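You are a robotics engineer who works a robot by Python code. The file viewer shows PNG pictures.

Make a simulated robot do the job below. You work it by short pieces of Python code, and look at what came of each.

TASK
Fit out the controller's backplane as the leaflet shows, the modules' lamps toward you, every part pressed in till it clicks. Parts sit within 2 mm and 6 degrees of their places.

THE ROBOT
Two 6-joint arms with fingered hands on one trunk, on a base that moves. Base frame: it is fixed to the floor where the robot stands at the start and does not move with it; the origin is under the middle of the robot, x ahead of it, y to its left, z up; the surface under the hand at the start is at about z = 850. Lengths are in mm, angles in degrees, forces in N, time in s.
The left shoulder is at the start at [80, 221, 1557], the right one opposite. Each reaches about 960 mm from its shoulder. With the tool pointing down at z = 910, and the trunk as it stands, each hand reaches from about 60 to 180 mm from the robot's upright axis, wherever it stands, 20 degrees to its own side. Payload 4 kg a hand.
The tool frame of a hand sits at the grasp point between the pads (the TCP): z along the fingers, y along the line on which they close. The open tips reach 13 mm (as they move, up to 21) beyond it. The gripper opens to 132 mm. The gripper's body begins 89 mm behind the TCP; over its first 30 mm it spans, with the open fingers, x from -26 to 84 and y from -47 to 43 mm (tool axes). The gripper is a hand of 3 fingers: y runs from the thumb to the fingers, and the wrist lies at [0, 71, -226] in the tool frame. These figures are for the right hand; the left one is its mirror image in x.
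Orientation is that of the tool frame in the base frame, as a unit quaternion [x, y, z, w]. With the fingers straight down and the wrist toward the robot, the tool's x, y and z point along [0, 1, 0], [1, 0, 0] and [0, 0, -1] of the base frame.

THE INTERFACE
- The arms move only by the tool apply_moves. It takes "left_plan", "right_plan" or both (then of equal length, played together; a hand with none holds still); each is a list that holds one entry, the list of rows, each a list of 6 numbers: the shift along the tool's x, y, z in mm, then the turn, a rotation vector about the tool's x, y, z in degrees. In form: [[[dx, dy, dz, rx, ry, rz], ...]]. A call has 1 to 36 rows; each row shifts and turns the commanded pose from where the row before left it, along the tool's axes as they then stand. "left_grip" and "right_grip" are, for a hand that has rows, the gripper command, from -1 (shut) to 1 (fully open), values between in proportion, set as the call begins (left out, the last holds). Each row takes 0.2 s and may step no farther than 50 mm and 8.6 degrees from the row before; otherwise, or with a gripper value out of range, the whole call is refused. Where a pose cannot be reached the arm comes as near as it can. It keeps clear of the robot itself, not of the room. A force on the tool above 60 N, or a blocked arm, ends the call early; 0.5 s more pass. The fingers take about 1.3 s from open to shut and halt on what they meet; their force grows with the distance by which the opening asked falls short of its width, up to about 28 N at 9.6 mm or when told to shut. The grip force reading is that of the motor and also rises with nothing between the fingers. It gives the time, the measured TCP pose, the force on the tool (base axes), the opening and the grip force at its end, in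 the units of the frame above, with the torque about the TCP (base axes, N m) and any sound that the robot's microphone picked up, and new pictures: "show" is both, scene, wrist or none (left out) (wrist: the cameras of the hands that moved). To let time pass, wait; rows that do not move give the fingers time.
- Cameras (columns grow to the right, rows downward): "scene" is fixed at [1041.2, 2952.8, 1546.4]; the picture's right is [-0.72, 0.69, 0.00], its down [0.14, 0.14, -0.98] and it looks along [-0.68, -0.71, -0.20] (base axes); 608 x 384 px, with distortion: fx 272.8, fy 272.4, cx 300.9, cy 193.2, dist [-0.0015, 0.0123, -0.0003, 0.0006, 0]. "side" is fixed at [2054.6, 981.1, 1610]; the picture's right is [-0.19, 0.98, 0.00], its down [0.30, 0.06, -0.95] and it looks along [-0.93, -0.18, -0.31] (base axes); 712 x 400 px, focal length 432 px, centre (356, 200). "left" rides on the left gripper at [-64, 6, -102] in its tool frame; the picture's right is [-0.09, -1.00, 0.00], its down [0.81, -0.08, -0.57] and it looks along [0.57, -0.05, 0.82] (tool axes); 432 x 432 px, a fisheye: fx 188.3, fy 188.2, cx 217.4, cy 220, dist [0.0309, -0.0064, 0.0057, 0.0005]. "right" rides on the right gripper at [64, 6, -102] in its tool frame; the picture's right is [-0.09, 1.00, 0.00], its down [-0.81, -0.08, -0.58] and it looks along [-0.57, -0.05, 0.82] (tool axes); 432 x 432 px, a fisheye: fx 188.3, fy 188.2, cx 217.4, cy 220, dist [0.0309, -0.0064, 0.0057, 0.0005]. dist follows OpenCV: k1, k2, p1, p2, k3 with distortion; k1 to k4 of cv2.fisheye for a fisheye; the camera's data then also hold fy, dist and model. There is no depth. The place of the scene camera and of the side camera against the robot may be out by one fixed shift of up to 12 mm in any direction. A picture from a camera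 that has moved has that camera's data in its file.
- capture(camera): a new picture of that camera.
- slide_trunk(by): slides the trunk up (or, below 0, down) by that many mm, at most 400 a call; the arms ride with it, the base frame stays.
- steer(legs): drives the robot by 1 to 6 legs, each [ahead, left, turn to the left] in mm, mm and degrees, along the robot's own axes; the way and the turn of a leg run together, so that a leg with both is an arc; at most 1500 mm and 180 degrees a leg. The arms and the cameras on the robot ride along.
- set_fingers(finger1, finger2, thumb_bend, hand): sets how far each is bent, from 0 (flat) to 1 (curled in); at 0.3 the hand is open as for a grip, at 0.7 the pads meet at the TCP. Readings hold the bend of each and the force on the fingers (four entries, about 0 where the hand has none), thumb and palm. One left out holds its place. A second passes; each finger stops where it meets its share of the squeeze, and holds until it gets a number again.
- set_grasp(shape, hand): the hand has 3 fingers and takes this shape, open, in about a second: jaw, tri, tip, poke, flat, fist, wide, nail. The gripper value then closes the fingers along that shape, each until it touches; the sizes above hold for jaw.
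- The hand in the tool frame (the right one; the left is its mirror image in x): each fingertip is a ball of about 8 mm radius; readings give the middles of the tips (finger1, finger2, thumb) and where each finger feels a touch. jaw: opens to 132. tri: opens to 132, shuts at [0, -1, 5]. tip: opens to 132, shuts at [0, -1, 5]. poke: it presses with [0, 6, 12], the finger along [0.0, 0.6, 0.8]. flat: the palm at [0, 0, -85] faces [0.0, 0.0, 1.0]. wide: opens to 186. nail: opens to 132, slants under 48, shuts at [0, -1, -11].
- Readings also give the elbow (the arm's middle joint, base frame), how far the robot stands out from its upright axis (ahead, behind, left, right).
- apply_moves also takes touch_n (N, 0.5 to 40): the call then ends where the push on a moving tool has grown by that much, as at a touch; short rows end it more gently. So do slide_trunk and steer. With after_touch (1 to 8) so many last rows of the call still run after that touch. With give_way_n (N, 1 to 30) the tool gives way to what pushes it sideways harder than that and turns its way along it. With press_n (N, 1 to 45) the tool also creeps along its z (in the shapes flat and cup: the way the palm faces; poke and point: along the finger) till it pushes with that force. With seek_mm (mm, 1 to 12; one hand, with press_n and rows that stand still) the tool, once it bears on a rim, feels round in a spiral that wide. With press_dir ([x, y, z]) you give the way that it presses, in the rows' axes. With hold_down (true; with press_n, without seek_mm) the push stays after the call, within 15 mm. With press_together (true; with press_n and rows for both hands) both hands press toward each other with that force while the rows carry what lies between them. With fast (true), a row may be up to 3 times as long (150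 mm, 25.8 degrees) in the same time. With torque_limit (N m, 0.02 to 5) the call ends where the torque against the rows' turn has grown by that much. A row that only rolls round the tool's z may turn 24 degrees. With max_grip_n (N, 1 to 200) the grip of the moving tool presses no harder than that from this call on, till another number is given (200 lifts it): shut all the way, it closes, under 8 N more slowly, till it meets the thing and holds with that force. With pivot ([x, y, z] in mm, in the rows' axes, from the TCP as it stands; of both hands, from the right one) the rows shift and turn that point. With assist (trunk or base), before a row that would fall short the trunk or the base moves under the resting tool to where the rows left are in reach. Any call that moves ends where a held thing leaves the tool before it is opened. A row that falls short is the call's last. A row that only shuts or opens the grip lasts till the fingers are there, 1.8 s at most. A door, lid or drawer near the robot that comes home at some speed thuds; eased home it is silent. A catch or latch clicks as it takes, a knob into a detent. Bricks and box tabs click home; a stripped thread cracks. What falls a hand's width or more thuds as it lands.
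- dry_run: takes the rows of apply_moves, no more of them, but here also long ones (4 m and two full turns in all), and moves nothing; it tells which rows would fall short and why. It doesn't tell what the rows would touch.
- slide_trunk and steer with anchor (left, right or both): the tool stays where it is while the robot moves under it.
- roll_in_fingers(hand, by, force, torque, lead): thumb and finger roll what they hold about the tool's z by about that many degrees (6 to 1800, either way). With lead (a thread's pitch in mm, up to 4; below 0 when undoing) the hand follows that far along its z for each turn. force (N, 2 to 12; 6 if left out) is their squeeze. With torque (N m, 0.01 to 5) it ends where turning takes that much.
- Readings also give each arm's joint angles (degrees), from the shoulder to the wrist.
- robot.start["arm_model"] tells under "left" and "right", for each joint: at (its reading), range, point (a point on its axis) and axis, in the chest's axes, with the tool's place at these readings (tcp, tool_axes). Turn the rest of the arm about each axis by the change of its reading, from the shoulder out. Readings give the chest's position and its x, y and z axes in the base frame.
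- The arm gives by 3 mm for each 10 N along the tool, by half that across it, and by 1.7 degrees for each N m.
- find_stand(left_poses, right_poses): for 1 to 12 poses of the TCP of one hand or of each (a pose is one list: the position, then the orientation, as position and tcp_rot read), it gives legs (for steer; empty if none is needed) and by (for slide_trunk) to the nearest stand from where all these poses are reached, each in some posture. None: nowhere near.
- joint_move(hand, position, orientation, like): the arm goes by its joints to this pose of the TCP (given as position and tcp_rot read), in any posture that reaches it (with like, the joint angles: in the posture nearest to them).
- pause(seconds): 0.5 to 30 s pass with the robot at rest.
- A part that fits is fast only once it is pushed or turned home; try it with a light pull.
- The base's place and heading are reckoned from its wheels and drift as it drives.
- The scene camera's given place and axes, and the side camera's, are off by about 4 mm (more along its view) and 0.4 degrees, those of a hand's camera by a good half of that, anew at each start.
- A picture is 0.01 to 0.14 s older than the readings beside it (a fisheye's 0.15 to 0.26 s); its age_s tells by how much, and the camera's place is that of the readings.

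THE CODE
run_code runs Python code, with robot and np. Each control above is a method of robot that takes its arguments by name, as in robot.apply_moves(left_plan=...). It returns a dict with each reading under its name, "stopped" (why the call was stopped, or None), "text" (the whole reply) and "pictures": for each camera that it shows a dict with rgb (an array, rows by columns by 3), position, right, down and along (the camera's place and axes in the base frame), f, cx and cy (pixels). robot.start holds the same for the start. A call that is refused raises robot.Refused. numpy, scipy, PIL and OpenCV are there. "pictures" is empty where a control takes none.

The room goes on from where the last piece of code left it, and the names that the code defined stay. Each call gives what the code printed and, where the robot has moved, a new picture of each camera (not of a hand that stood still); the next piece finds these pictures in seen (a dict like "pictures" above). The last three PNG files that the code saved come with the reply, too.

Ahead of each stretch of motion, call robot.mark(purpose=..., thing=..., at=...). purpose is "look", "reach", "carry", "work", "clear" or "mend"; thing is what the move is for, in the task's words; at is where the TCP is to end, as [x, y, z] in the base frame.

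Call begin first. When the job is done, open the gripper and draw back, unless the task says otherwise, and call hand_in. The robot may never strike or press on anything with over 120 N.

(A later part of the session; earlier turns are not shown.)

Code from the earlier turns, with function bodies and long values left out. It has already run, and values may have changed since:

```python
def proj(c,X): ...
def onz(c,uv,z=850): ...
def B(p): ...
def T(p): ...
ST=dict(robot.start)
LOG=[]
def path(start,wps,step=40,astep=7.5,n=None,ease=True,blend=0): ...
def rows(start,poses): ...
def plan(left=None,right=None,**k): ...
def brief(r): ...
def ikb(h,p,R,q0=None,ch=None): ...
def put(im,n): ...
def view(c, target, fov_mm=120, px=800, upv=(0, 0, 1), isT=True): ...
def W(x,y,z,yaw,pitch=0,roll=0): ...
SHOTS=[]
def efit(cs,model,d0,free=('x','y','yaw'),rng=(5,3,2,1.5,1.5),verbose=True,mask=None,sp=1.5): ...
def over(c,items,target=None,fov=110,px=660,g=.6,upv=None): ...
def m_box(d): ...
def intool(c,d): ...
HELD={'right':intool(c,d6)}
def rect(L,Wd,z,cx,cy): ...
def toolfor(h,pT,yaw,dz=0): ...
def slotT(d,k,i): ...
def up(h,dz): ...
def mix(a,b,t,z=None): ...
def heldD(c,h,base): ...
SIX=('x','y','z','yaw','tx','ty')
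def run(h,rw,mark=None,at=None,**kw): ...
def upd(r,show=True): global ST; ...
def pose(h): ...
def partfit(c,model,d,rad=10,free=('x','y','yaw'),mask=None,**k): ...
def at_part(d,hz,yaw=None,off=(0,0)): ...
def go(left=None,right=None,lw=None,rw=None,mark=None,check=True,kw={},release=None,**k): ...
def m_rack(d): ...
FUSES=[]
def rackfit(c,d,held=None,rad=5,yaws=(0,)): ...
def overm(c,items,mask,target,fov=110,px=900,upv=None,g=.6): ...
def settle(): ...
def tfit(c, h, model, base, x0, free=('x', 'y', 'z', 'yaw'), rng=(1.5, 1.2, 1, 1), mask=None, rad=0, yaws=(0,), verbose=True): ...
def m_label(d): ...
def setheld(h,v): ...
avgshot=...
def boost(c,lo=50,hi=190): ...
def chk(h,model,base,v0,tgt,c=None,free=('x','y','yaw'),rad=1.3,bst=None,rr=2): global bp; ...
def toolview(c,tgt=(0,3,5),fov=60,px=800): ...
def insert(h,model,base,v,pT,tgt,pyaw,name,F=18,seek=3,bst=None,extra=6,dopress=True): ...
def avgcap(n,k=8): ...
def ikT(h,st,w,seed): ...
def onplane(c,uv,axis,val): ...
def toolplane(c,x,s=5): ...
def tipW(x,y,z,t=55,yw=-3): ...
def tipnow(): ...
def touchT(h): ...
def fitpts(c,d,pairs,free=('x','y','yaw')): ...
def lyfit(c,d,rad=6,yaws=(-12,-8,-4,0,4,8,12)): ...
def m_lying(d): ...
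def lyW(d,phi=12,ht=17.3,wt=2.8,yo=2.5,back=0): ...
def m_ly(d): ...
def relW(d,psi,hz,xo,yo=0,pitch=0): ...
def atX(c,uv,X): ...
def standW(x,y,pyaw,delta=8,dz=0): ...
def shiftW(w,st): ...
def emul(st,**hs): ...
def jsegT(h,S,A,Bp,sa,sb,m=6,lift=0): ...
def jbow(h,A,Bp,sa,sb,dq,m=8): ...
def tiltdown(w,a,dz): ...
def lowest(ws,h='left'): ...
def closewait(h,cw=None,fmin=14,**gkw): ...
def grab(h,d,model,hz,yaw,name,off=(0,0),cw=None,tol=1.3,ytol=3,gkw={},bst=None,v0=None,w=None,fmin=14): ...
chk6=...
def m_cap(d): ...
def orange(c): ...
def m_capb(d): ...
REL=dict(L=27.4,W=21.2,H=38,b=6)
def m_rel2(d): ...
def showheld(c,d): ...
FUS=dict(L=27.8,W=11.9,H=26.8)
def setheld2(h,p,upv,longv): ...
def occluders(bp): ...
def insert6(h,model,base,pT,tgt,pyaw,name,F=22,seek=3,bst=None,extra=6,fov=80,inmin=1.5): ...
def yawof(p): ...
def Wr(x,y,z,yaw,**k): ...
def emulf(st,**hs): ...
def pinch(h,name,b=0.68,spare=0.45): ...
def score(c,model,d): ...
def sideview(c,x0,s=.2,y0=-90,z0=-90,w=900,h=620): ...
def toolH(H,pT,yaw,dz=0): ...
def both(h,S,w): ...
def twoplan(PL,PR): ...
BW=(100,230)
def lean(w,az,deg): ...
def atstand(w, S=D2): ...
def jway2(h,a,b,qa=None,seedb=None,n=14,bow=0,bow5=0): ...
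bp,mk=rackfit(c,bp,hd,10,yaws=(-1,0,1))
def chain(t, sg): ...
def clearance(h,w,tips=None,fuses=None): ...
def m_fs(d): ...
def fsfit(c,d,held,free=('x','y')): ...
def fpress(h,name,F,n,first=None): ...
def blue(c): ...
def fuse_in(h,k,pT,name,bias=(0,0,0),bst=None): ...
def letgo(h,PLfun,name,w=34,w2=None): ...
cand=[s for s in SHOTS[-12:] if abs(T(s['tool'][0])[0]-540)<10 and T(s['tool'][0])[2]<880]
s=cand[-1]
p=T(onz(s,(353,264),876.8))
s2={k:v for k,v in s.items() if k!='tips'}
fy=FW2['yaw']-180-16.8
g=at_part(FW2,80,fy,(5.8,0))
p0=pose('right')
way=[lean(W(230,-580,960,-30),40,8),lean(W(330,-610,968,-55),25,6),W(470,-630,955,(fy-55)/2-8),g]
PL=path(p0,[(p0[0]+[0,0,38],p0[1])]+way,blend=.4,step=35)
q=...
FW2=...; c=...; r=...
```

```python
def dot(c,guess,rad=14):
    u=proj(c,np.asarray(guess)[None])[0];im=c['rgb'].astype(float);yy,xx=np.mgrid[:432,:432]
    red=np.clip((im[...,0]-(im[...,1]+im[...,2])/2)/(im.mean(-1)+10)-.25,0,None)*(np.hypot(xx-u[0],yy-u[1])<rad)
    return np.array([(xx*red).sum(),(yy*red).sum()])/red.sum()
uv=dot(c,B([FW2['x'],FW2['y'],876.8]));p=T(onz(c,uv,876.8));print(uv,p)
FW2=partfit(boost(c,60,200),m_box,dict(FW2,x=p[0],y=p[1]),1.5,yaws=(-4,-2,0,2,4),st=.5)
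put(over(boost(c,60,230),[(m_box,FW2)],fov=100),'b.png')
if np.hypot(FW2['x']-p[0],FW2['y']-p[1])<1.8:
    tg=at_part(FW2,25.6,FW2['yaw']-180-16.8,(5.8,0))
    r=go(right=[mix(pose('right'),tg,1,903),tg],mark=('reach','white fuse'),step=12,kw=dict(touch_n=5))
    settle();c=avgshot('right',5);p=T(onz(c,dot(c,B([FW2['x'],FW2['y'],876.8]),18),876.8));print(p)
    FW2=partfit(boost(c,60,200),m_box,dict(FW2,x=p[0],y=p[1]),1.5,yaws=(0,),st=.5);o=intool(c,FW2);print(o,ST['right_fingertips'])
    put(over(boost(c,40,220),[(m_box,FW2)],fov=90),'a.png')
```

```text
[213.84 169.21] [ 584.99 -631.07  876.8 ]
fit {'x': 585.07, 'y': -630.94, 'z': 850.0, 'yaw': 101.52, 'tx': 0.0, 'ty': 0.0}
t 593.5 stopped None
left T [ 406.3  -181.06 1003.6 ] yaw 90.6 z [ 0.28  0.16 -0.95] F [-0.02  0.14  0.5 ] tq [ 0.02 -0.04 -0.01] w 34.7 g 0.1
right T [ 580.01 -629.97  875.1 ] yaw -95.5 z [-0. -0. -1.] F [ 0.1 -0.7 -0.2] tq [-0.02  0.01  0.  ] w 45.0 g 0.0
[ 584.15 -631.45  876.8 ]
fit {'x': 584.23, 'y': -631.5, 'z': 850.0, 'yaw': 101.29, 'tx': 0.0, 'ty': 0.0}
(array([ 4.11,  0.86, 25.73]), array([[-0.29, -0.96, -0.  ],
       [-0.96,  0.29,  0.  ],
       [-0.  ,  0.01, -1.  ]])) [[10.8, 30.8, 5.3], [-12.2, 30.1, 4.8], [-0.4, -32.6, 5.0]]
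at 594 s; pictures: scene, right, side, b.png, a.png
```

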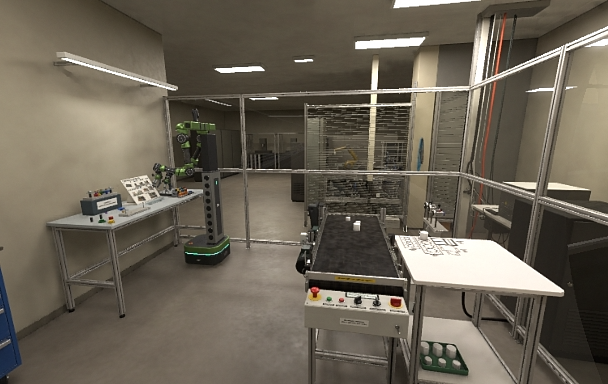

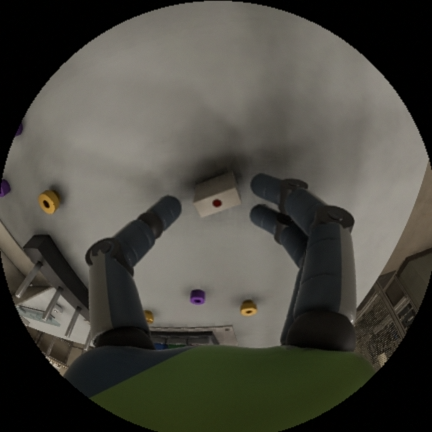

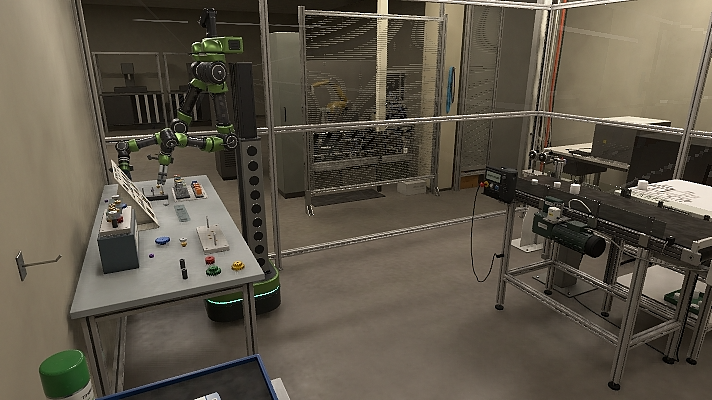

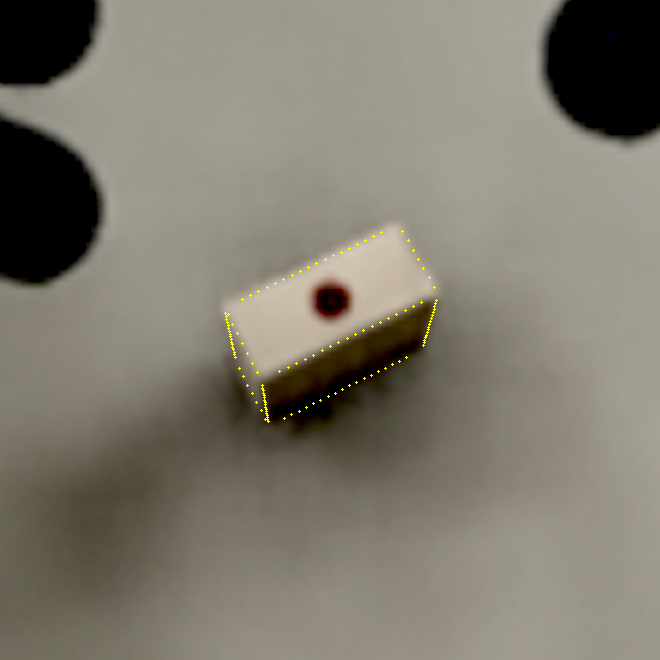

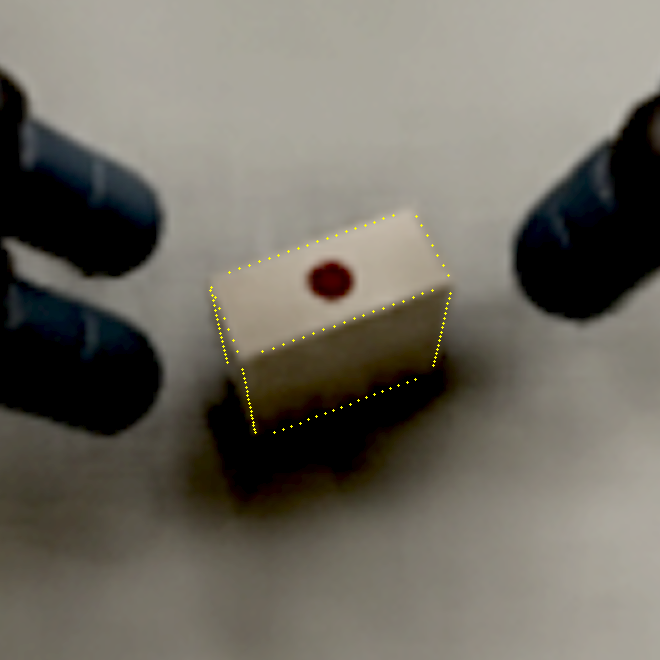

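```python
run('right',[[-1.7,0.6,0.2,0,0,0]],mark=('reach','white fuse'))
closewait('right',None,fmin=15,mark=('reach','white fuse'));settle()
c=avgshot('right',5);print(ST['right_fingertips'],ST['right_finger forces'])
v,hh,cu,dd=tfit(boost(c,40,200),'right',m_box,FUS,[4.9,1.9,23.5,-70.2,-1,6],free=SIX,rad=1.8,yaws=(-2,0,2));print(hh[0],hh[1].round(3).tolist());HELD['right']=hh
put(over(boost(c,30,200),[(m_box,heldD(c,'right',FUS))],fov=70),'a.png')
```

```text
t 595.0 stopped None
left T [ 406.36 -180.98 1003.6 ] yaw 90.6 z [ 0.28  0.16 -0.95] F [-0.38  0.66  0.1 ] tq [-0.01  0.03 -0.04] w 34.7 g 0.0
right T [ 577.69 -629.74  875.1 ] yaw -95.5 z [-0. -0. -1.] F [-0.32 -0.26 -0.4 ] tq [-0.02  0.03  0.01] w 45.0 g 0.0
t 596.4 stopped None
left T [ 406.44 -181.04 1003.6 ] yaw 90.6 z [ 0.28  0.16 -0.95] F [-0.3  0.1 -0.2] tq [-0.    0.01  0.  ] w 34.7 g 0.0
right T [ 577.69 -629.74  874.9 ] yaw -95.5 z [-0. -0. -1.] F [-0.1 -0.3  0.1] tq [-0.02  0.    0.02] w 19.1 g 0.0
[[11.8, 22.4, 6.3], [-12.3, 12.3, 4.7], [-0.3, -18.6, 4.3]] [0.4, 0.1, 0.0, 0.0, 0.3, 0.0] [[8.7, 15.9, 4.8], None, [2.5, -9.9, 4.1]]
[[11.8, 25.6, 5.7], [-11.1, -6.1, -0.5], [0.0, -11.9, 1.5]] [17.0, 0.0, 0.0, 0.1, 20.7, 0.0] [[10.1, 19.9, 4.9], None, [1.5, -6.3, 2.3]]
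[[11.8, 25.6, 5.7], [-11.1, -6.1, -0.5], [0.0, -11.9, 1.5]] [17.3, 0.0, 0.1, 0.0, 20.8, 0.1]
in tool [  5.61   2.98  21.25 -72.84  -3.2    9.21] {}
[ 5.61  2.98 21.25] [[0.291, 0.951, 0.1], [0.943, -0.303, 0.136], [0.16, 0.055, -0.986]]
at 598 s; pictures: scene, right, side, a.png
```

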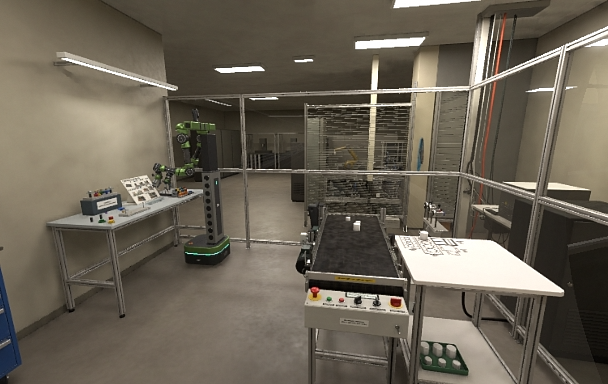

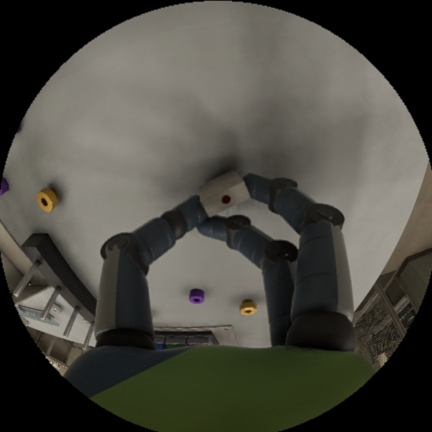

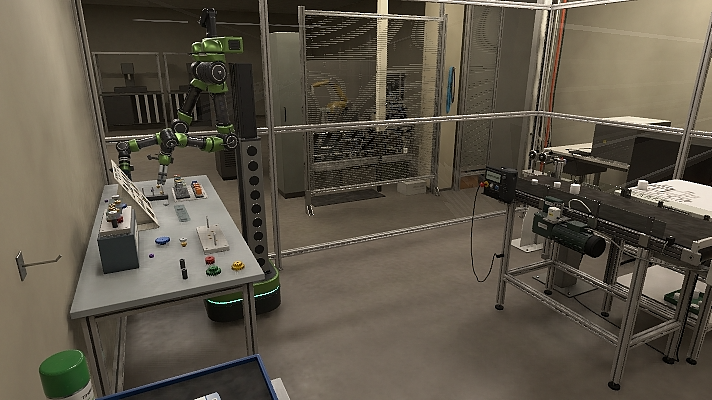

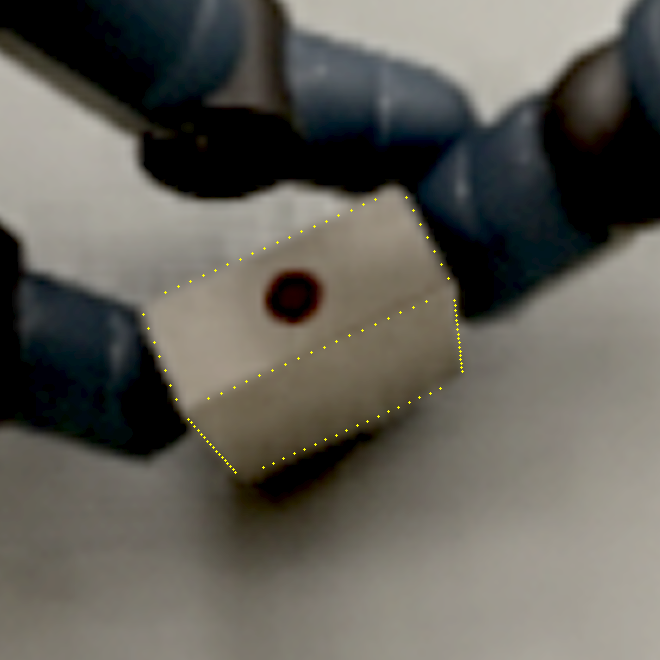

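```python
setheld('right',[5.4,2.2,23,-70.5,-1,6])
pT=slotT(bp,'f',3);t1=toolfor('right',pT,bp['yaw'],26)
way=[up('right',50),W(470,-628,955,-82),lean(W(335,-618,965,-55),25,7),lean(W(240,-600,955,-32),35,10),t1]
r=go(right=way,mark=('carry','white fuse'),blend=.4,step=35)
if r:
    settle();c=avgshot('right',6);print(ST['right_fingertips'],ST['right_finger forces'],ST['right_joint angles'])
    for bst in (None,(40,200)):
        v,hh,cu,dd=tfit(boost(c,*bst) if bst else c,'right',m_box,FUS,[5.4,2.2,23,-70.5,-1,6],free=SIX,rad=1.8,yaws=(-2,0,2))
    HELD['right']=hh
    c,hd,pT=chk6('right',m_box,FUS,lambda b:slotT(b,'f',3),c=c,rr=4,free=('x','y','yaw'),fov=90)
```

```text
t 601.7 stopped None
left T [ 405.94 -181.04 1003.8 ] yaw 90.6 z [ 0.28  0.16 -0.95] F [0.52 0.36 0.1 ] tq [-0.01 -0.02  0.04] w 34.7 g 0.2
right T [ 201.17 -583.98  919.9 ] yaw -20.7 z [ 0.11  0.02 -0.99] F [-0.5 -0.  -0.8] tq [0.02 0.01 0.02] w 13.9 g 28.0
[[12.5, 23.1, 4.5], [-12.0, -6.4, -1.9], [-0.2, -13.9, 3.9]] [19.0, 0.1, 0.1, 0.0, 21.8, 0.0] [-30.5, -29.1, 0.0, 117.3, 29.6, -107.2, 54.0]
in tool [  7.35   2.08  20.86 -71.47  -1.04   5.4 ] {}
in tool [  7.71   2.98  20.38 -70.57  -1.42   3.46] {}
held {'x': 208.0, 'y': -578.0, 'z': 900.27, 'yaw': -1.16, 'tx': -0.12, 'ty': -2.6} [ 7.75  2.95 20.38]
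rack {'x': 296.95, 'y': -451.62, 'z': 875.07, 'yaw': -1.05}
to go [ -0.4   -1.02 -26.8 ] dyaw 0.10710828637093073
at 602 s; pictures: scene, right, side, a.png
```

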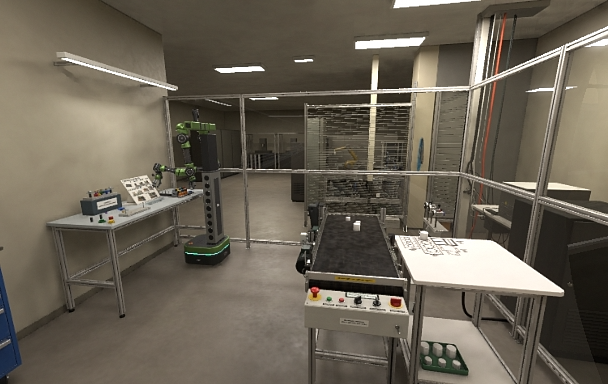

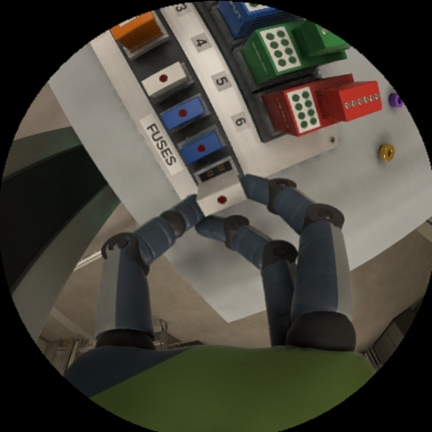

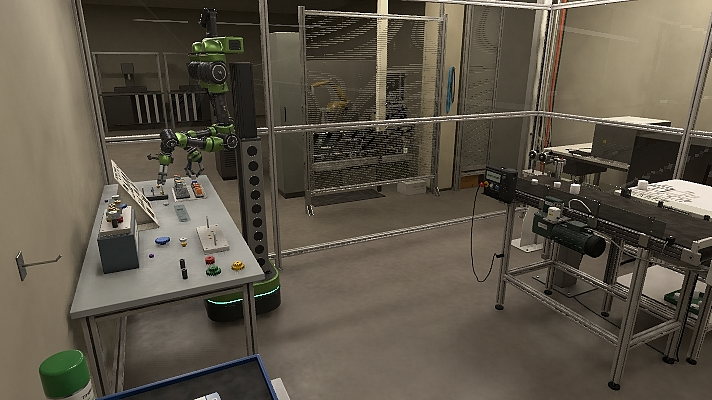

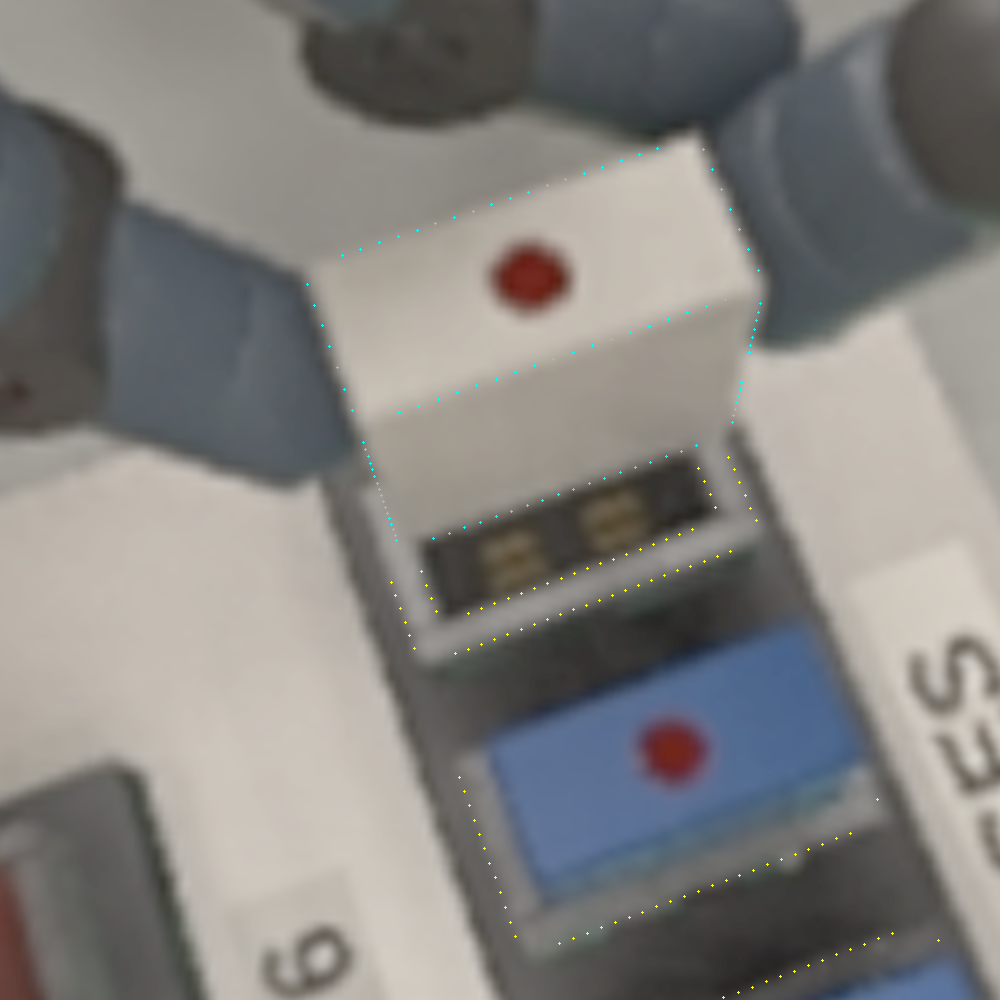

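```python
v,hh,cu,dd=tfit(c,'right',m_box,FUS,[6.0,2.4,23.0,-70.7,-1,4.0],free=('x','y','yaw'),rng=(1.2,1,1));HELD['right']=hh
t1=toolfor('right',pT,bp['yaw'],9);print(ikb('right',*t1))
r=go(right=[t1],mark=('carry','white fuse'),step=12)
settle();c,hd,pT=chk6('right',m_box,FUS,lambda b:slotT(b,'f',3),free=('x','y','yaw'),fov=80)
e=pT-[hd['x'],hd['y'],hd['z']]
if np.hypot(*e[:2])<2.5: c,hd,pT,r=fuse_in('right',3,pT,'white fuse',(0,0,0))
```

```text
in tool [  6.39   2.29  23.   -70.87  -1.     4.  ] {}
(array([ -29.03,  -26.82,    0.  ,  113.22,   29.78, -108.55,   52.3 ]), 1.5183304966399818e-09)
t 603.2 stopped None
left T [ 406.08 -181.02 1003.7 ] yaw 90.6 z [ 0.28  0.16 -0.95] F [-0.42  0.44  0.  ] tq [0.02 0.02 0.  ] w 34.7 g 0.1
right T [ 201.69 -585.61  906.  ] yaw -19.9 z [ 0.07  0.02 -1.  ] F [ 0.36 -0.02  0.2 ] tq [ 0.    0.02 -0.01] w 13.9 g 27.9
held {'x': 206.72, 'y': -580.35, 'z': 883.18, 'yaw': -0.8, 'tx': -0.07, 'ty': -0.08} [ 6.39  2.2  22.99]
rack {'x': 296.35, 'y': -451.98, 'z': 875.4, 'yaw': -0.97}
to go [ 0.44  0.86 -9.37] dyaw -0.1766530879306316
t 605.9 stopped stopped in row 7 (right hand): the force on the tool changed by as much as was asked; the commanded pose now lies on the row's line, as far along as the tool got
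left T [ 405.82 -181.21 1003.8 ] yaw 90.6 z [ 0.28  0.16 -0.95] F [-0.7 -0.6  0.3] tq [-0.02 -0.01  0.02] w 34.7 g 0.0
right T [ 201.31 -584.45  891.8 ] yaw -19.9 z [ 0.07  0.02 -1.  ] F [-1.9 -0.2  0.5] tq [ 0.02  0.03 -0.03] w 14.0 g 27.9
  >> stopped in row 7 (right hand): the force on the tool changed by as much as was asked; the commanded pose now lies on the row's line, as far along as the tool got
went down 13.9 of gap 9.4
held {'x': 206.7, 'y': -578.86, 'z': 869.69, 'yaw': -1.37, 'tx': 0.09, 'ty': 0.01} [ 6.17  2.17 22.98]
rack {'x': 296.58, 'y': -450.95, 'z': 874.47, 'yaw': -1.0}
to go [0.64 0.45 3.18] dyaw 0.3625331655449031
t 608.1 stopped None
left T [ 404.6  -181.17 1004.9 ] yaw 90.6 z [ 0.28  0.16 -0.95] F [-0.12 -1.16 -0.1 ] tq [0.01 0.01 0.01] w 34.7 g 0.0
right T [ 201.43 -584.79  883.6 ] yaw -19.8 z [ 0.07  0.02 -1.  ] F [-3.32 -3.26 17.4 ] tq [ 0.05 -0.1  -0.01] w 14.2 g 28.0
  >> heard: snap
sank 8.6 [-2.41, 0.82, 9.54]
[[12.5, 22.0, 3.5], [-12.5, -7.6, -2.0], [-0.2, -13.9, 3.9]] [26.5, 0.0, 0.0, 0.1, 27.9, 0.0]
held {'x': 207.1, 'y': -579.16, 'z': 862.25, 'yaw': -1.72, 'tx': 0.2, 'ty': -0.38} [ 5.8   1.8  22.94]
rack {'x': 297.12, 'y': -451.2, 'z': 874.14, 'yaw': -0.97}
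to go [ 0.84  0.45 10.3 ] dyaw 0.7529182654696882
at 608 s; pictures: scene, right, side, a.png
```

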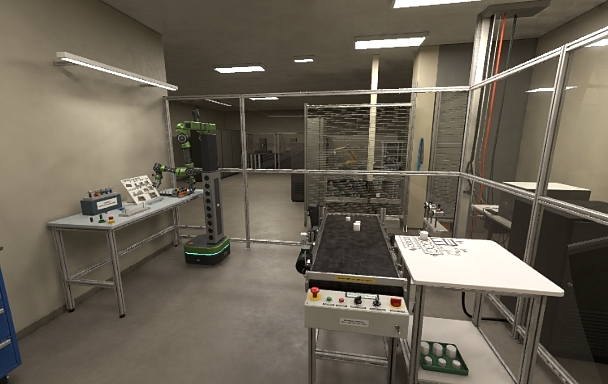

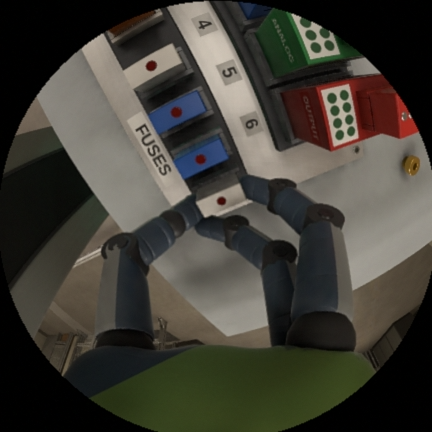

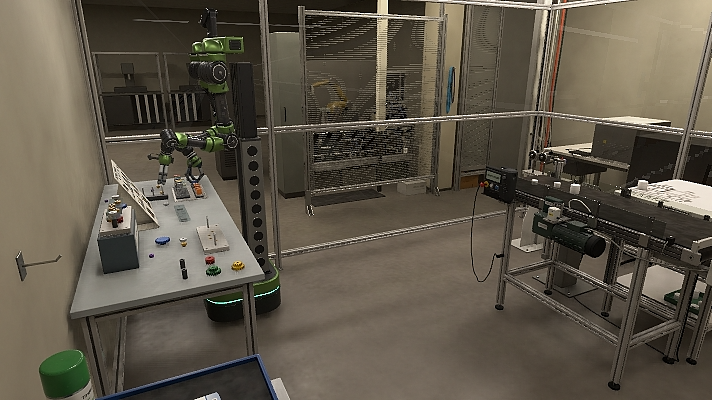

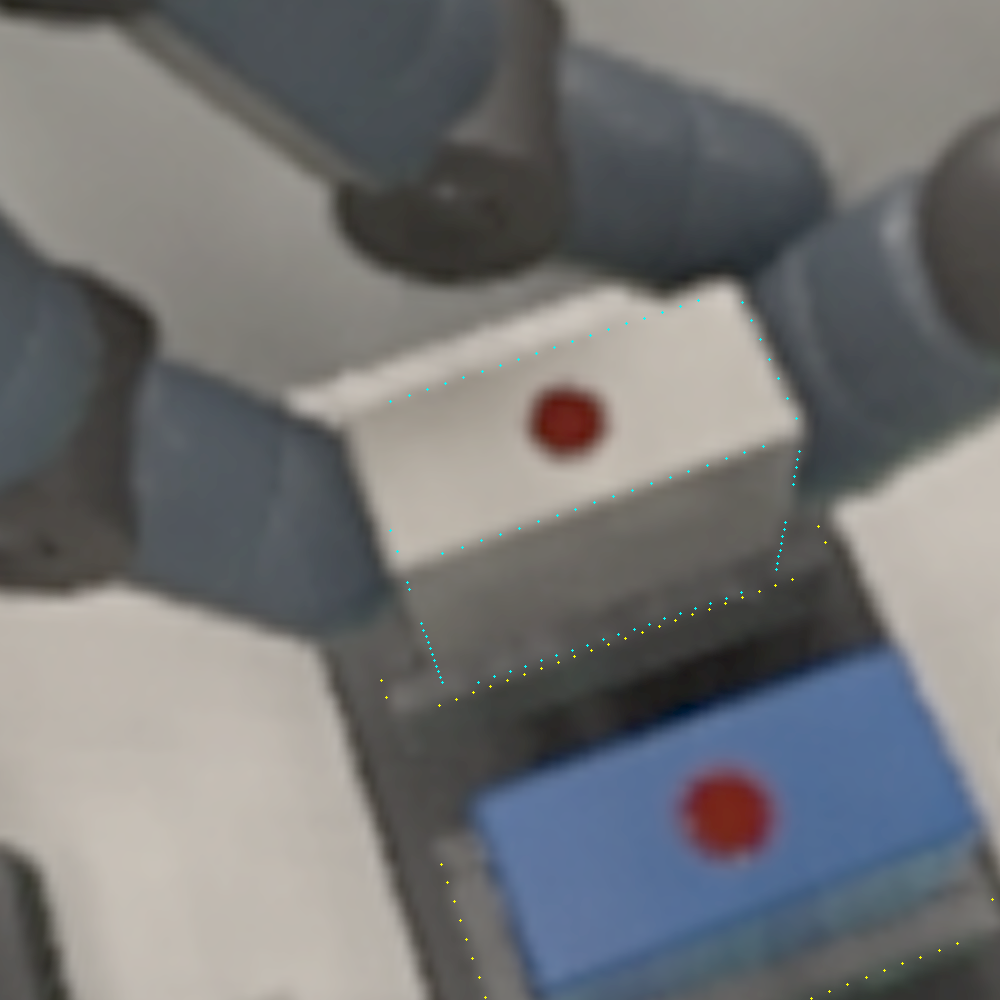

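```python
FUSES[:]=[0,1,2,3]
r=letgo('right',None,'white fuse')
if not r['stopped'] and max(r['right_finger forces'])<2:
    cA=None
    way=[lean(W(200,-595,965,-28),40,12),lean(W(215,-640,1030,-48),25,22)]
    pl=plan(right=way,blend=.4,step=30);d=robot.dry_run(**pl);print(d['text'][:300])
    if d['text'].startswith('every row'):
        n=len(pl['right_plan'][0]);robot.mark(purpose='clear',thing='backplane',at=[float(v) for v in way[-1][0]])
        r=upd(robot.apply_moves(**pl,left_plan=[[[0.]*6]*n],left_grip=1,right_grip=1),False);brief(r)
        settle();c=avgshot('right',6);cl=avgshot('left',6)
        put(view(c,[255,-455,890],fov_mm=380,px=1100)['rgb'],'a.png');put(view(cl,[270,-440,890],fov_mm=300,px=900)['rgb'],'b.png')
```

```text
t 609.7 stopped None
left T [ 406.52 -181.6  1004.5 ] yaw 90.6 z [ 0.28  0.16 -0.95] F [ 0.16 -0.62  0.5 ] tq [ 0.01 -0.01  0.  ] w 34.7 g 0.1
right T [ 197.29 -584.32  918.9 ] yaw -19.8 z [ 0.07  0.02 -1.  ] F [ 1.02  0.36 -0.7 ] tq [ 0.01 -0.01  0.01] w 34.2 g 0.1
[[12.4, 25.6, 4.9], [-11.7, 25.2, 5.0], [1.0, -26.7, 3.8]] [0.0, 0.1, 0.0, 0.1, 0.1, 0.0]
every row is in reach
right fingertips at the last pose, as now bent (base frame): [[-377.0, -584.0, 1031.0], [-399.0, -580.0, 1023.0], [-377.0, -532.0, 1022.0]]
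t 611.5 stopped None
left T [ 406.22 -181.5  1004.5 ] yaw 90.6 z [ 0.28  0.16 -0.95] F [-0.26  0.32  0.6 ] tq [ 0.02 -0.02 -0.05] w 131.2 g 0.0
right T [ 214.6  -640.48 1029.6 ] yaw -49.3 z [ 0.34  0.15 -0.93] F [-0.26  0.32 -0.1 ] tq [-0.01  0.02 -0.03] w 131.5 g 0.1
at 612 s; pictures: scene, right, left, side, a.png, b.png
```

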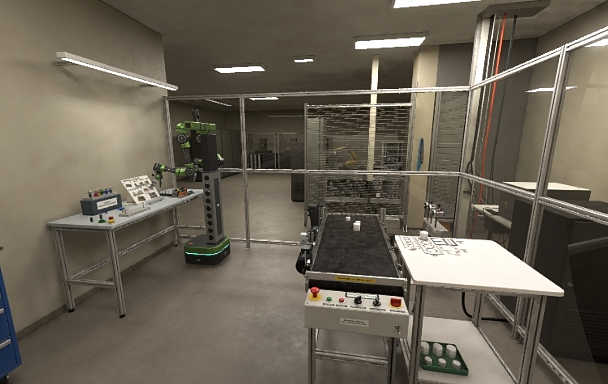

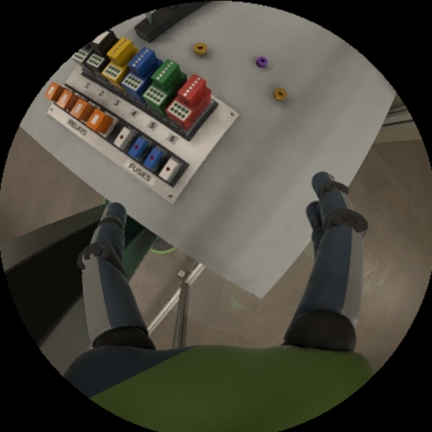

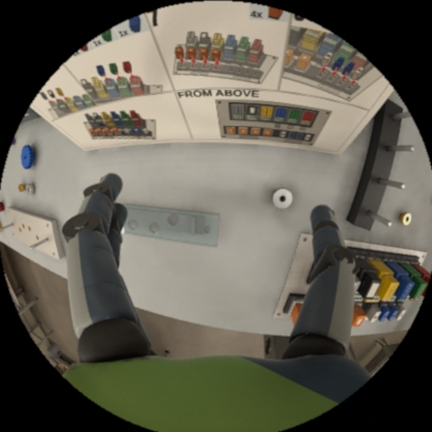

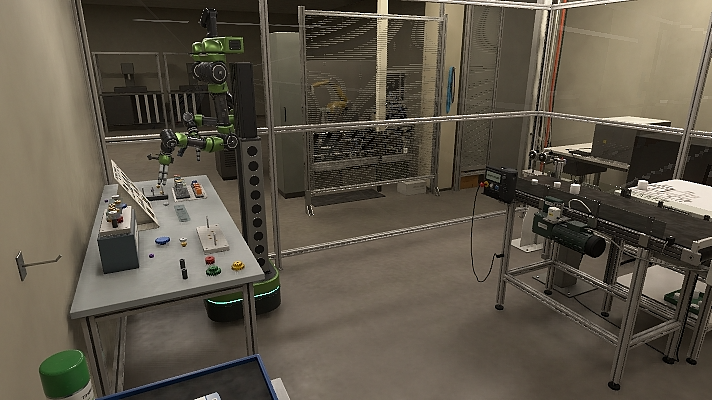

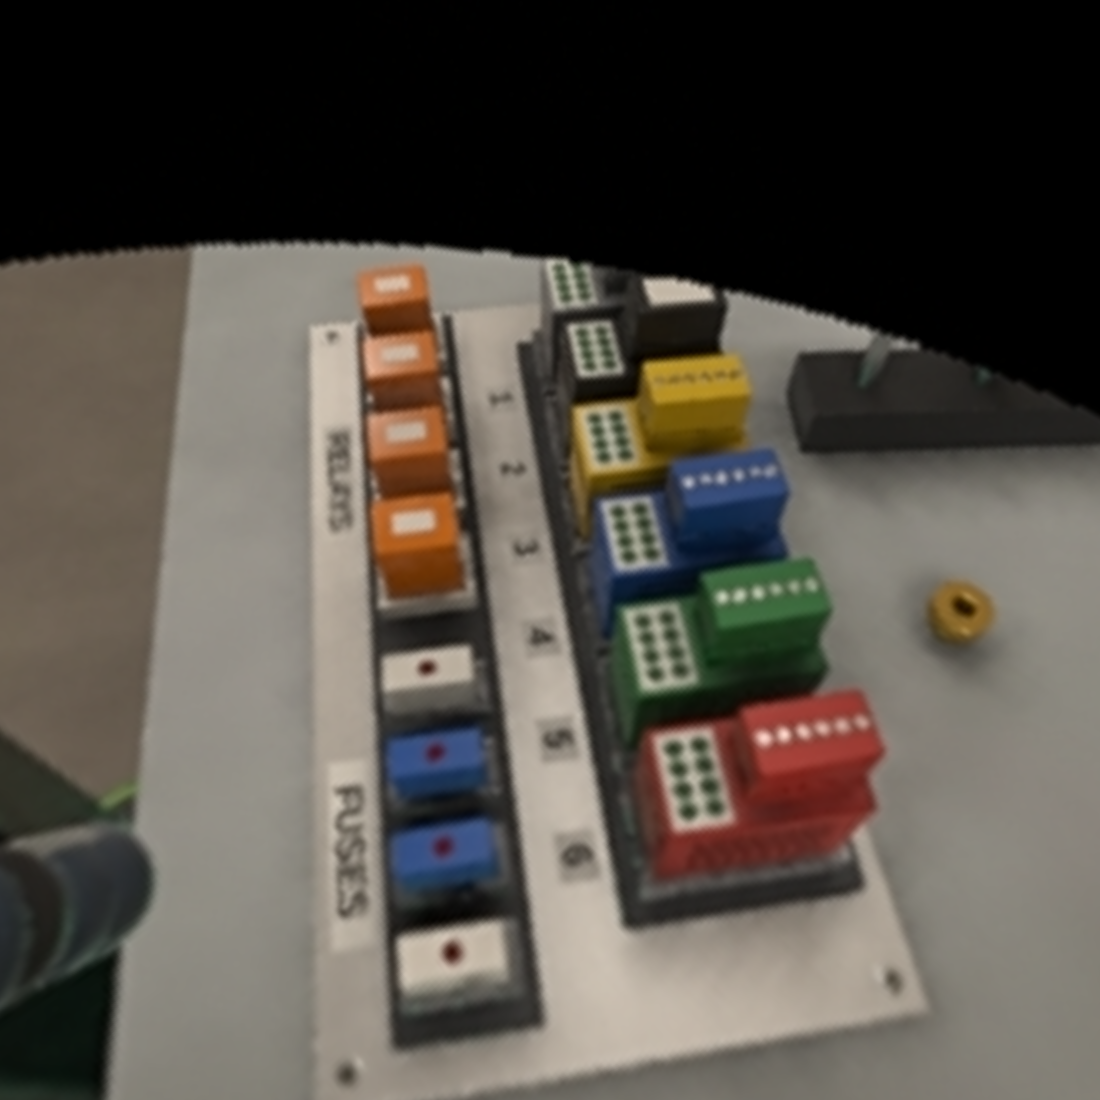

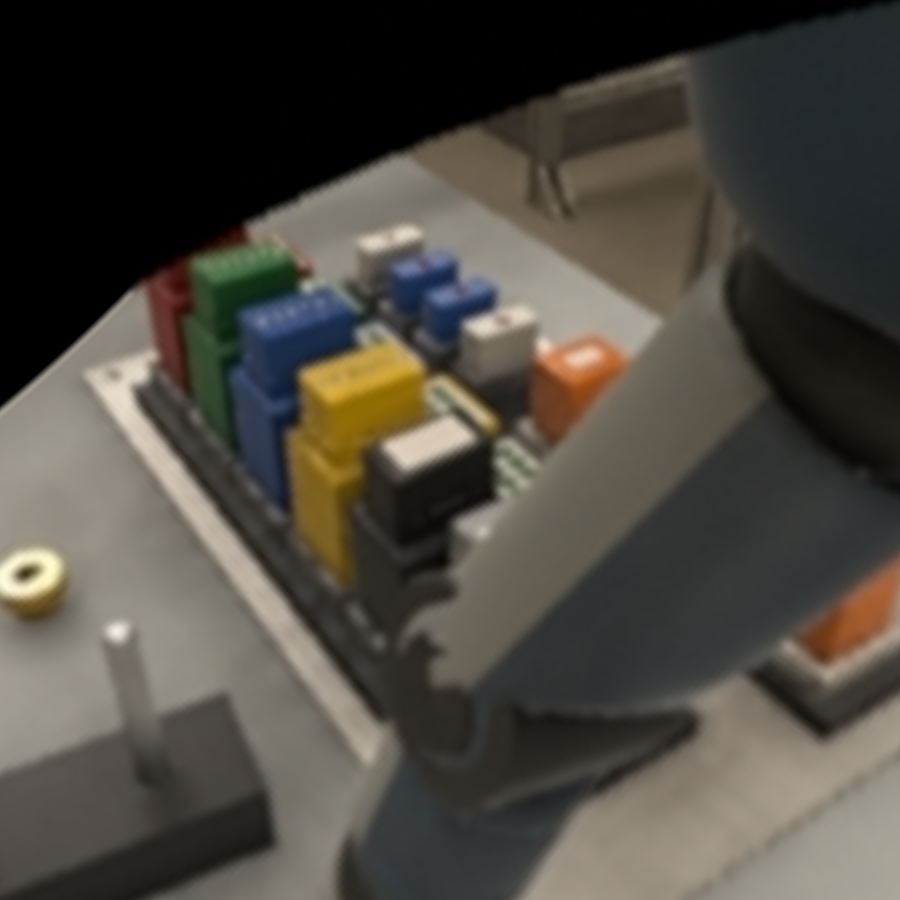

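```python
print([ (L['clock'],L['heard']) for L in LOG if L.get('heard') and 'heard' in L['text']])
def tri2(obs):
    A=np.zeros((3,3));b=np.zeros(3)
    for cc_,uv in obs:
        p0=onz(cc_,uv,880)-cc_['position'];v=p0/np.linalg.norm(p0);M=np.eye(3)-np.outer(v,v);A+=M;b+=M@cc_['position']
    return T(np.linalg.solve(A,b))
sh=[s for s in SHOTS[-14:] if abs(T(s['tool'][0])[0]-201)<6 and abs(T(s['tool'][0])[1]+584)<5 and T(s['tool'][0])[2]<890][-1]
bq,mk=rackfit(c,bp,None,3)
for i in range(4):
    g=B(slotT(bp,'f',i)+[0,0,17]);o=[(c,dot(c,B(slotT(bq,'f',i)+[0,0,17]),4)),(sh,dot(sh,g,9))]
    print('fuse',i,(tri2(o)-slotT(bp,'f',i)).round(1))
items=[(m_rack,bq)]
for i in range(4):
    q=slotT(bq,'r',i);items.append((m_cap,dict(REL,x=q[0],y=q[1],z=q[2]-8.3,yaw=bq['yaw'],tx=0,ty=0)))
    e=efit(c,lambda d:rect(d['L']-1,d['W']-1,d['H'],0,0),items[-1][1],('z',),rng=(1.2,1,1),verbose=False);print('relay',i,'bottom below rim',round(q[2]-e['z'],1))
put(over(c,items[1:],fov=200) if False else view(c,slotT(bq,'r',2)+[0,0,20],fov_mm=150,px=800)['rgb'],'a.png')
```

```text
[(31.4, 'snap'), (63.7, 'snap'), (70.6, 'snap'), (91.8, 'snap'), (108.6, 'snap'), (124.5, 'snap'), (154.9, 'snap'), (174.9, 'snap'), (220.2, 'snap'), (247.3, 'snap'), (272.9, 'snap'), (389.1, 'snap'), (400.6, 'snap'), (429.3, 'snap'), (456.8, 'snap'), (522.5, 'snap'), (549.0, 'snap'), (561.8, 'snap'), (585.1, 'snap'), (608.1, 'snap')]
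rack {'x': 297.48, 'y': -449.94, 'z': 874.72, 'yaw': -1.03}
fuse 0 [ 0.5 -4.  29.4]
fuse 1 [ 0.3 -0.7 23.9]
fuse 2 [-0.   0.5 21.7]
fuse 3 [-0.1  1.1 20.4]
relay 0 bottom below rim 8.0
relay 1 bottom below rim 7.3
relay 2 bottom below rim 7.4
relay 3 bottom below rim 7.3
at 612 s; pictures: a.png
```

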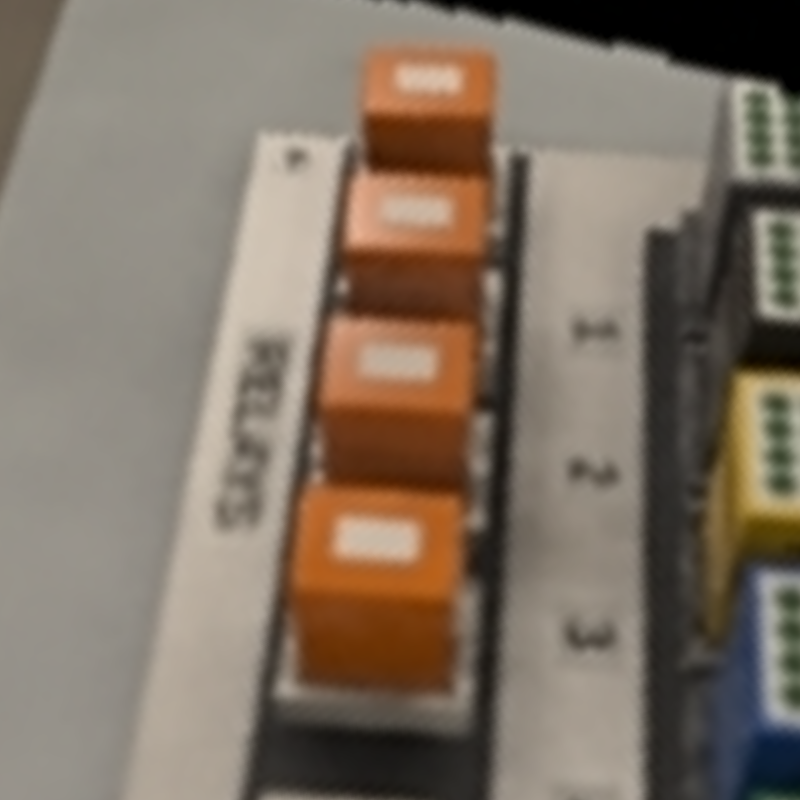

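```python
ims=[]
for cc_ in (cl,c):
    bq,mk=rackfit(cc_,bp,None,5)
    it=[]
    for i in range(4):
        q=slotT(bq,'f',i);it.append(dict(FUS,x=q[0],y=q[1],z=q[2]-8,yaw=bq['yaw'],tx=0,ty=0))
    top_=lambda d:rect(d['L'],d['W'],d['H'],0,0)
    cc2={k:v for k,v in cc_.items() if k!='tips'}
    hs=[]
    for i in range(4):
        q=slotT(bq,'f',i);uv=dot(cc2,B(q+[0,0,19]),3.5);v=onz(cc2,uv,880)-cc2['position'];v/=np.linalg.norm(v)
        zs=np.linspace(10,32,221);P=B(q)[None]+np.c_[0*zs,0*zs,zs];dd_=np.linalg.norm(np.cross(P-cc2['position'],v),axis=1);hs.append((round(float(zs[dd_.argmin()]),1),round(float(dd_.min()),1)))
    print(hs)
    ims.append(overm(cc2,[(top_,d) for d in it],lambda c,X:np.zeros(len(X),bool),slotT(bq,'f',1)+[0,-14,12],fov=130,px=700))
put(np.hstack(ims),'a.png')
```

```text
rack {'x': 297.75, 'y': -450.5, 'z': 870.04, 'yaw': -0.52}
code267:4: RuntimeWarning: invalid value encountered in divide
  return np.array([(xx*red).sum(),(yy*red).sum()])/red.sum()
[(10.0, nan), (10.0, nan), (10.0, nan), (10.0, nan)]
rack {'x': 297.48, 'y': -449.94, 'z': 874.72, 'yaw': -1.03}
[(18.8, 0.8), (18.3, 0.4), (18.4, 0.5), (19.3, 0.5)]
at 612 s; pictures: a.png
```

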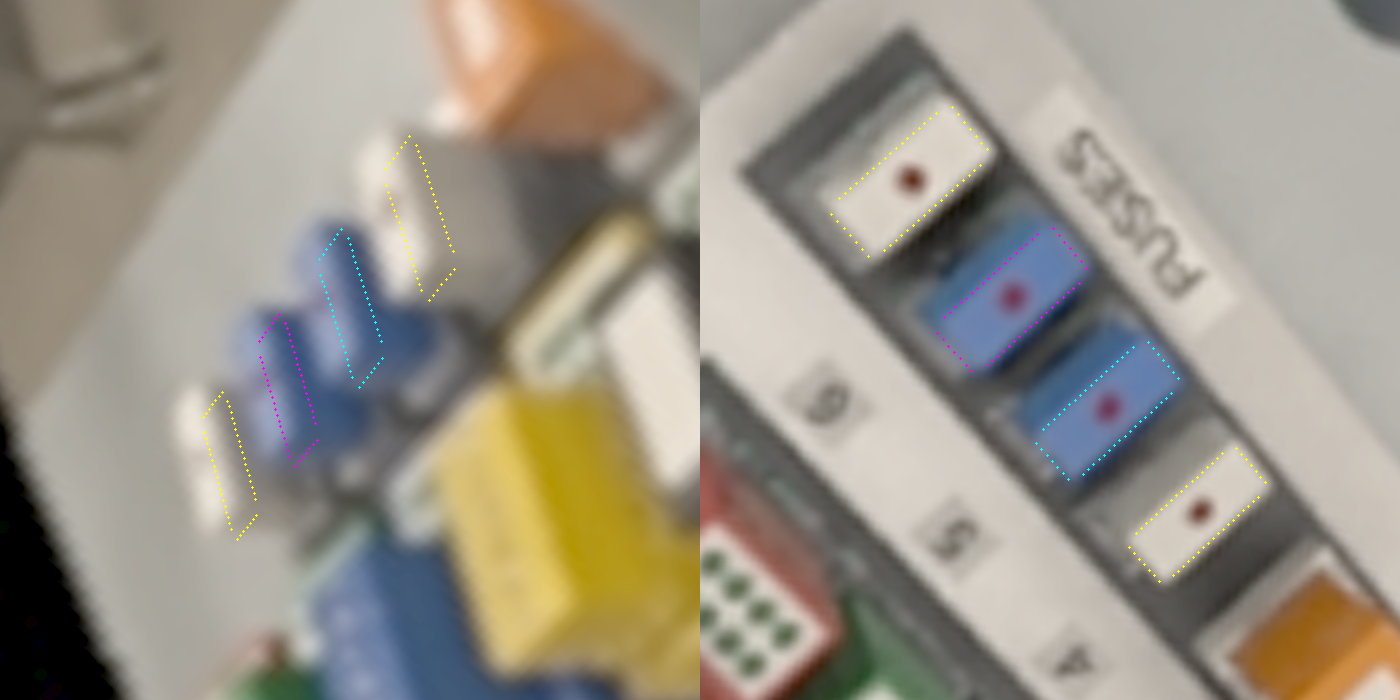

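Request:
hand_in()

```text
Handed in.
```

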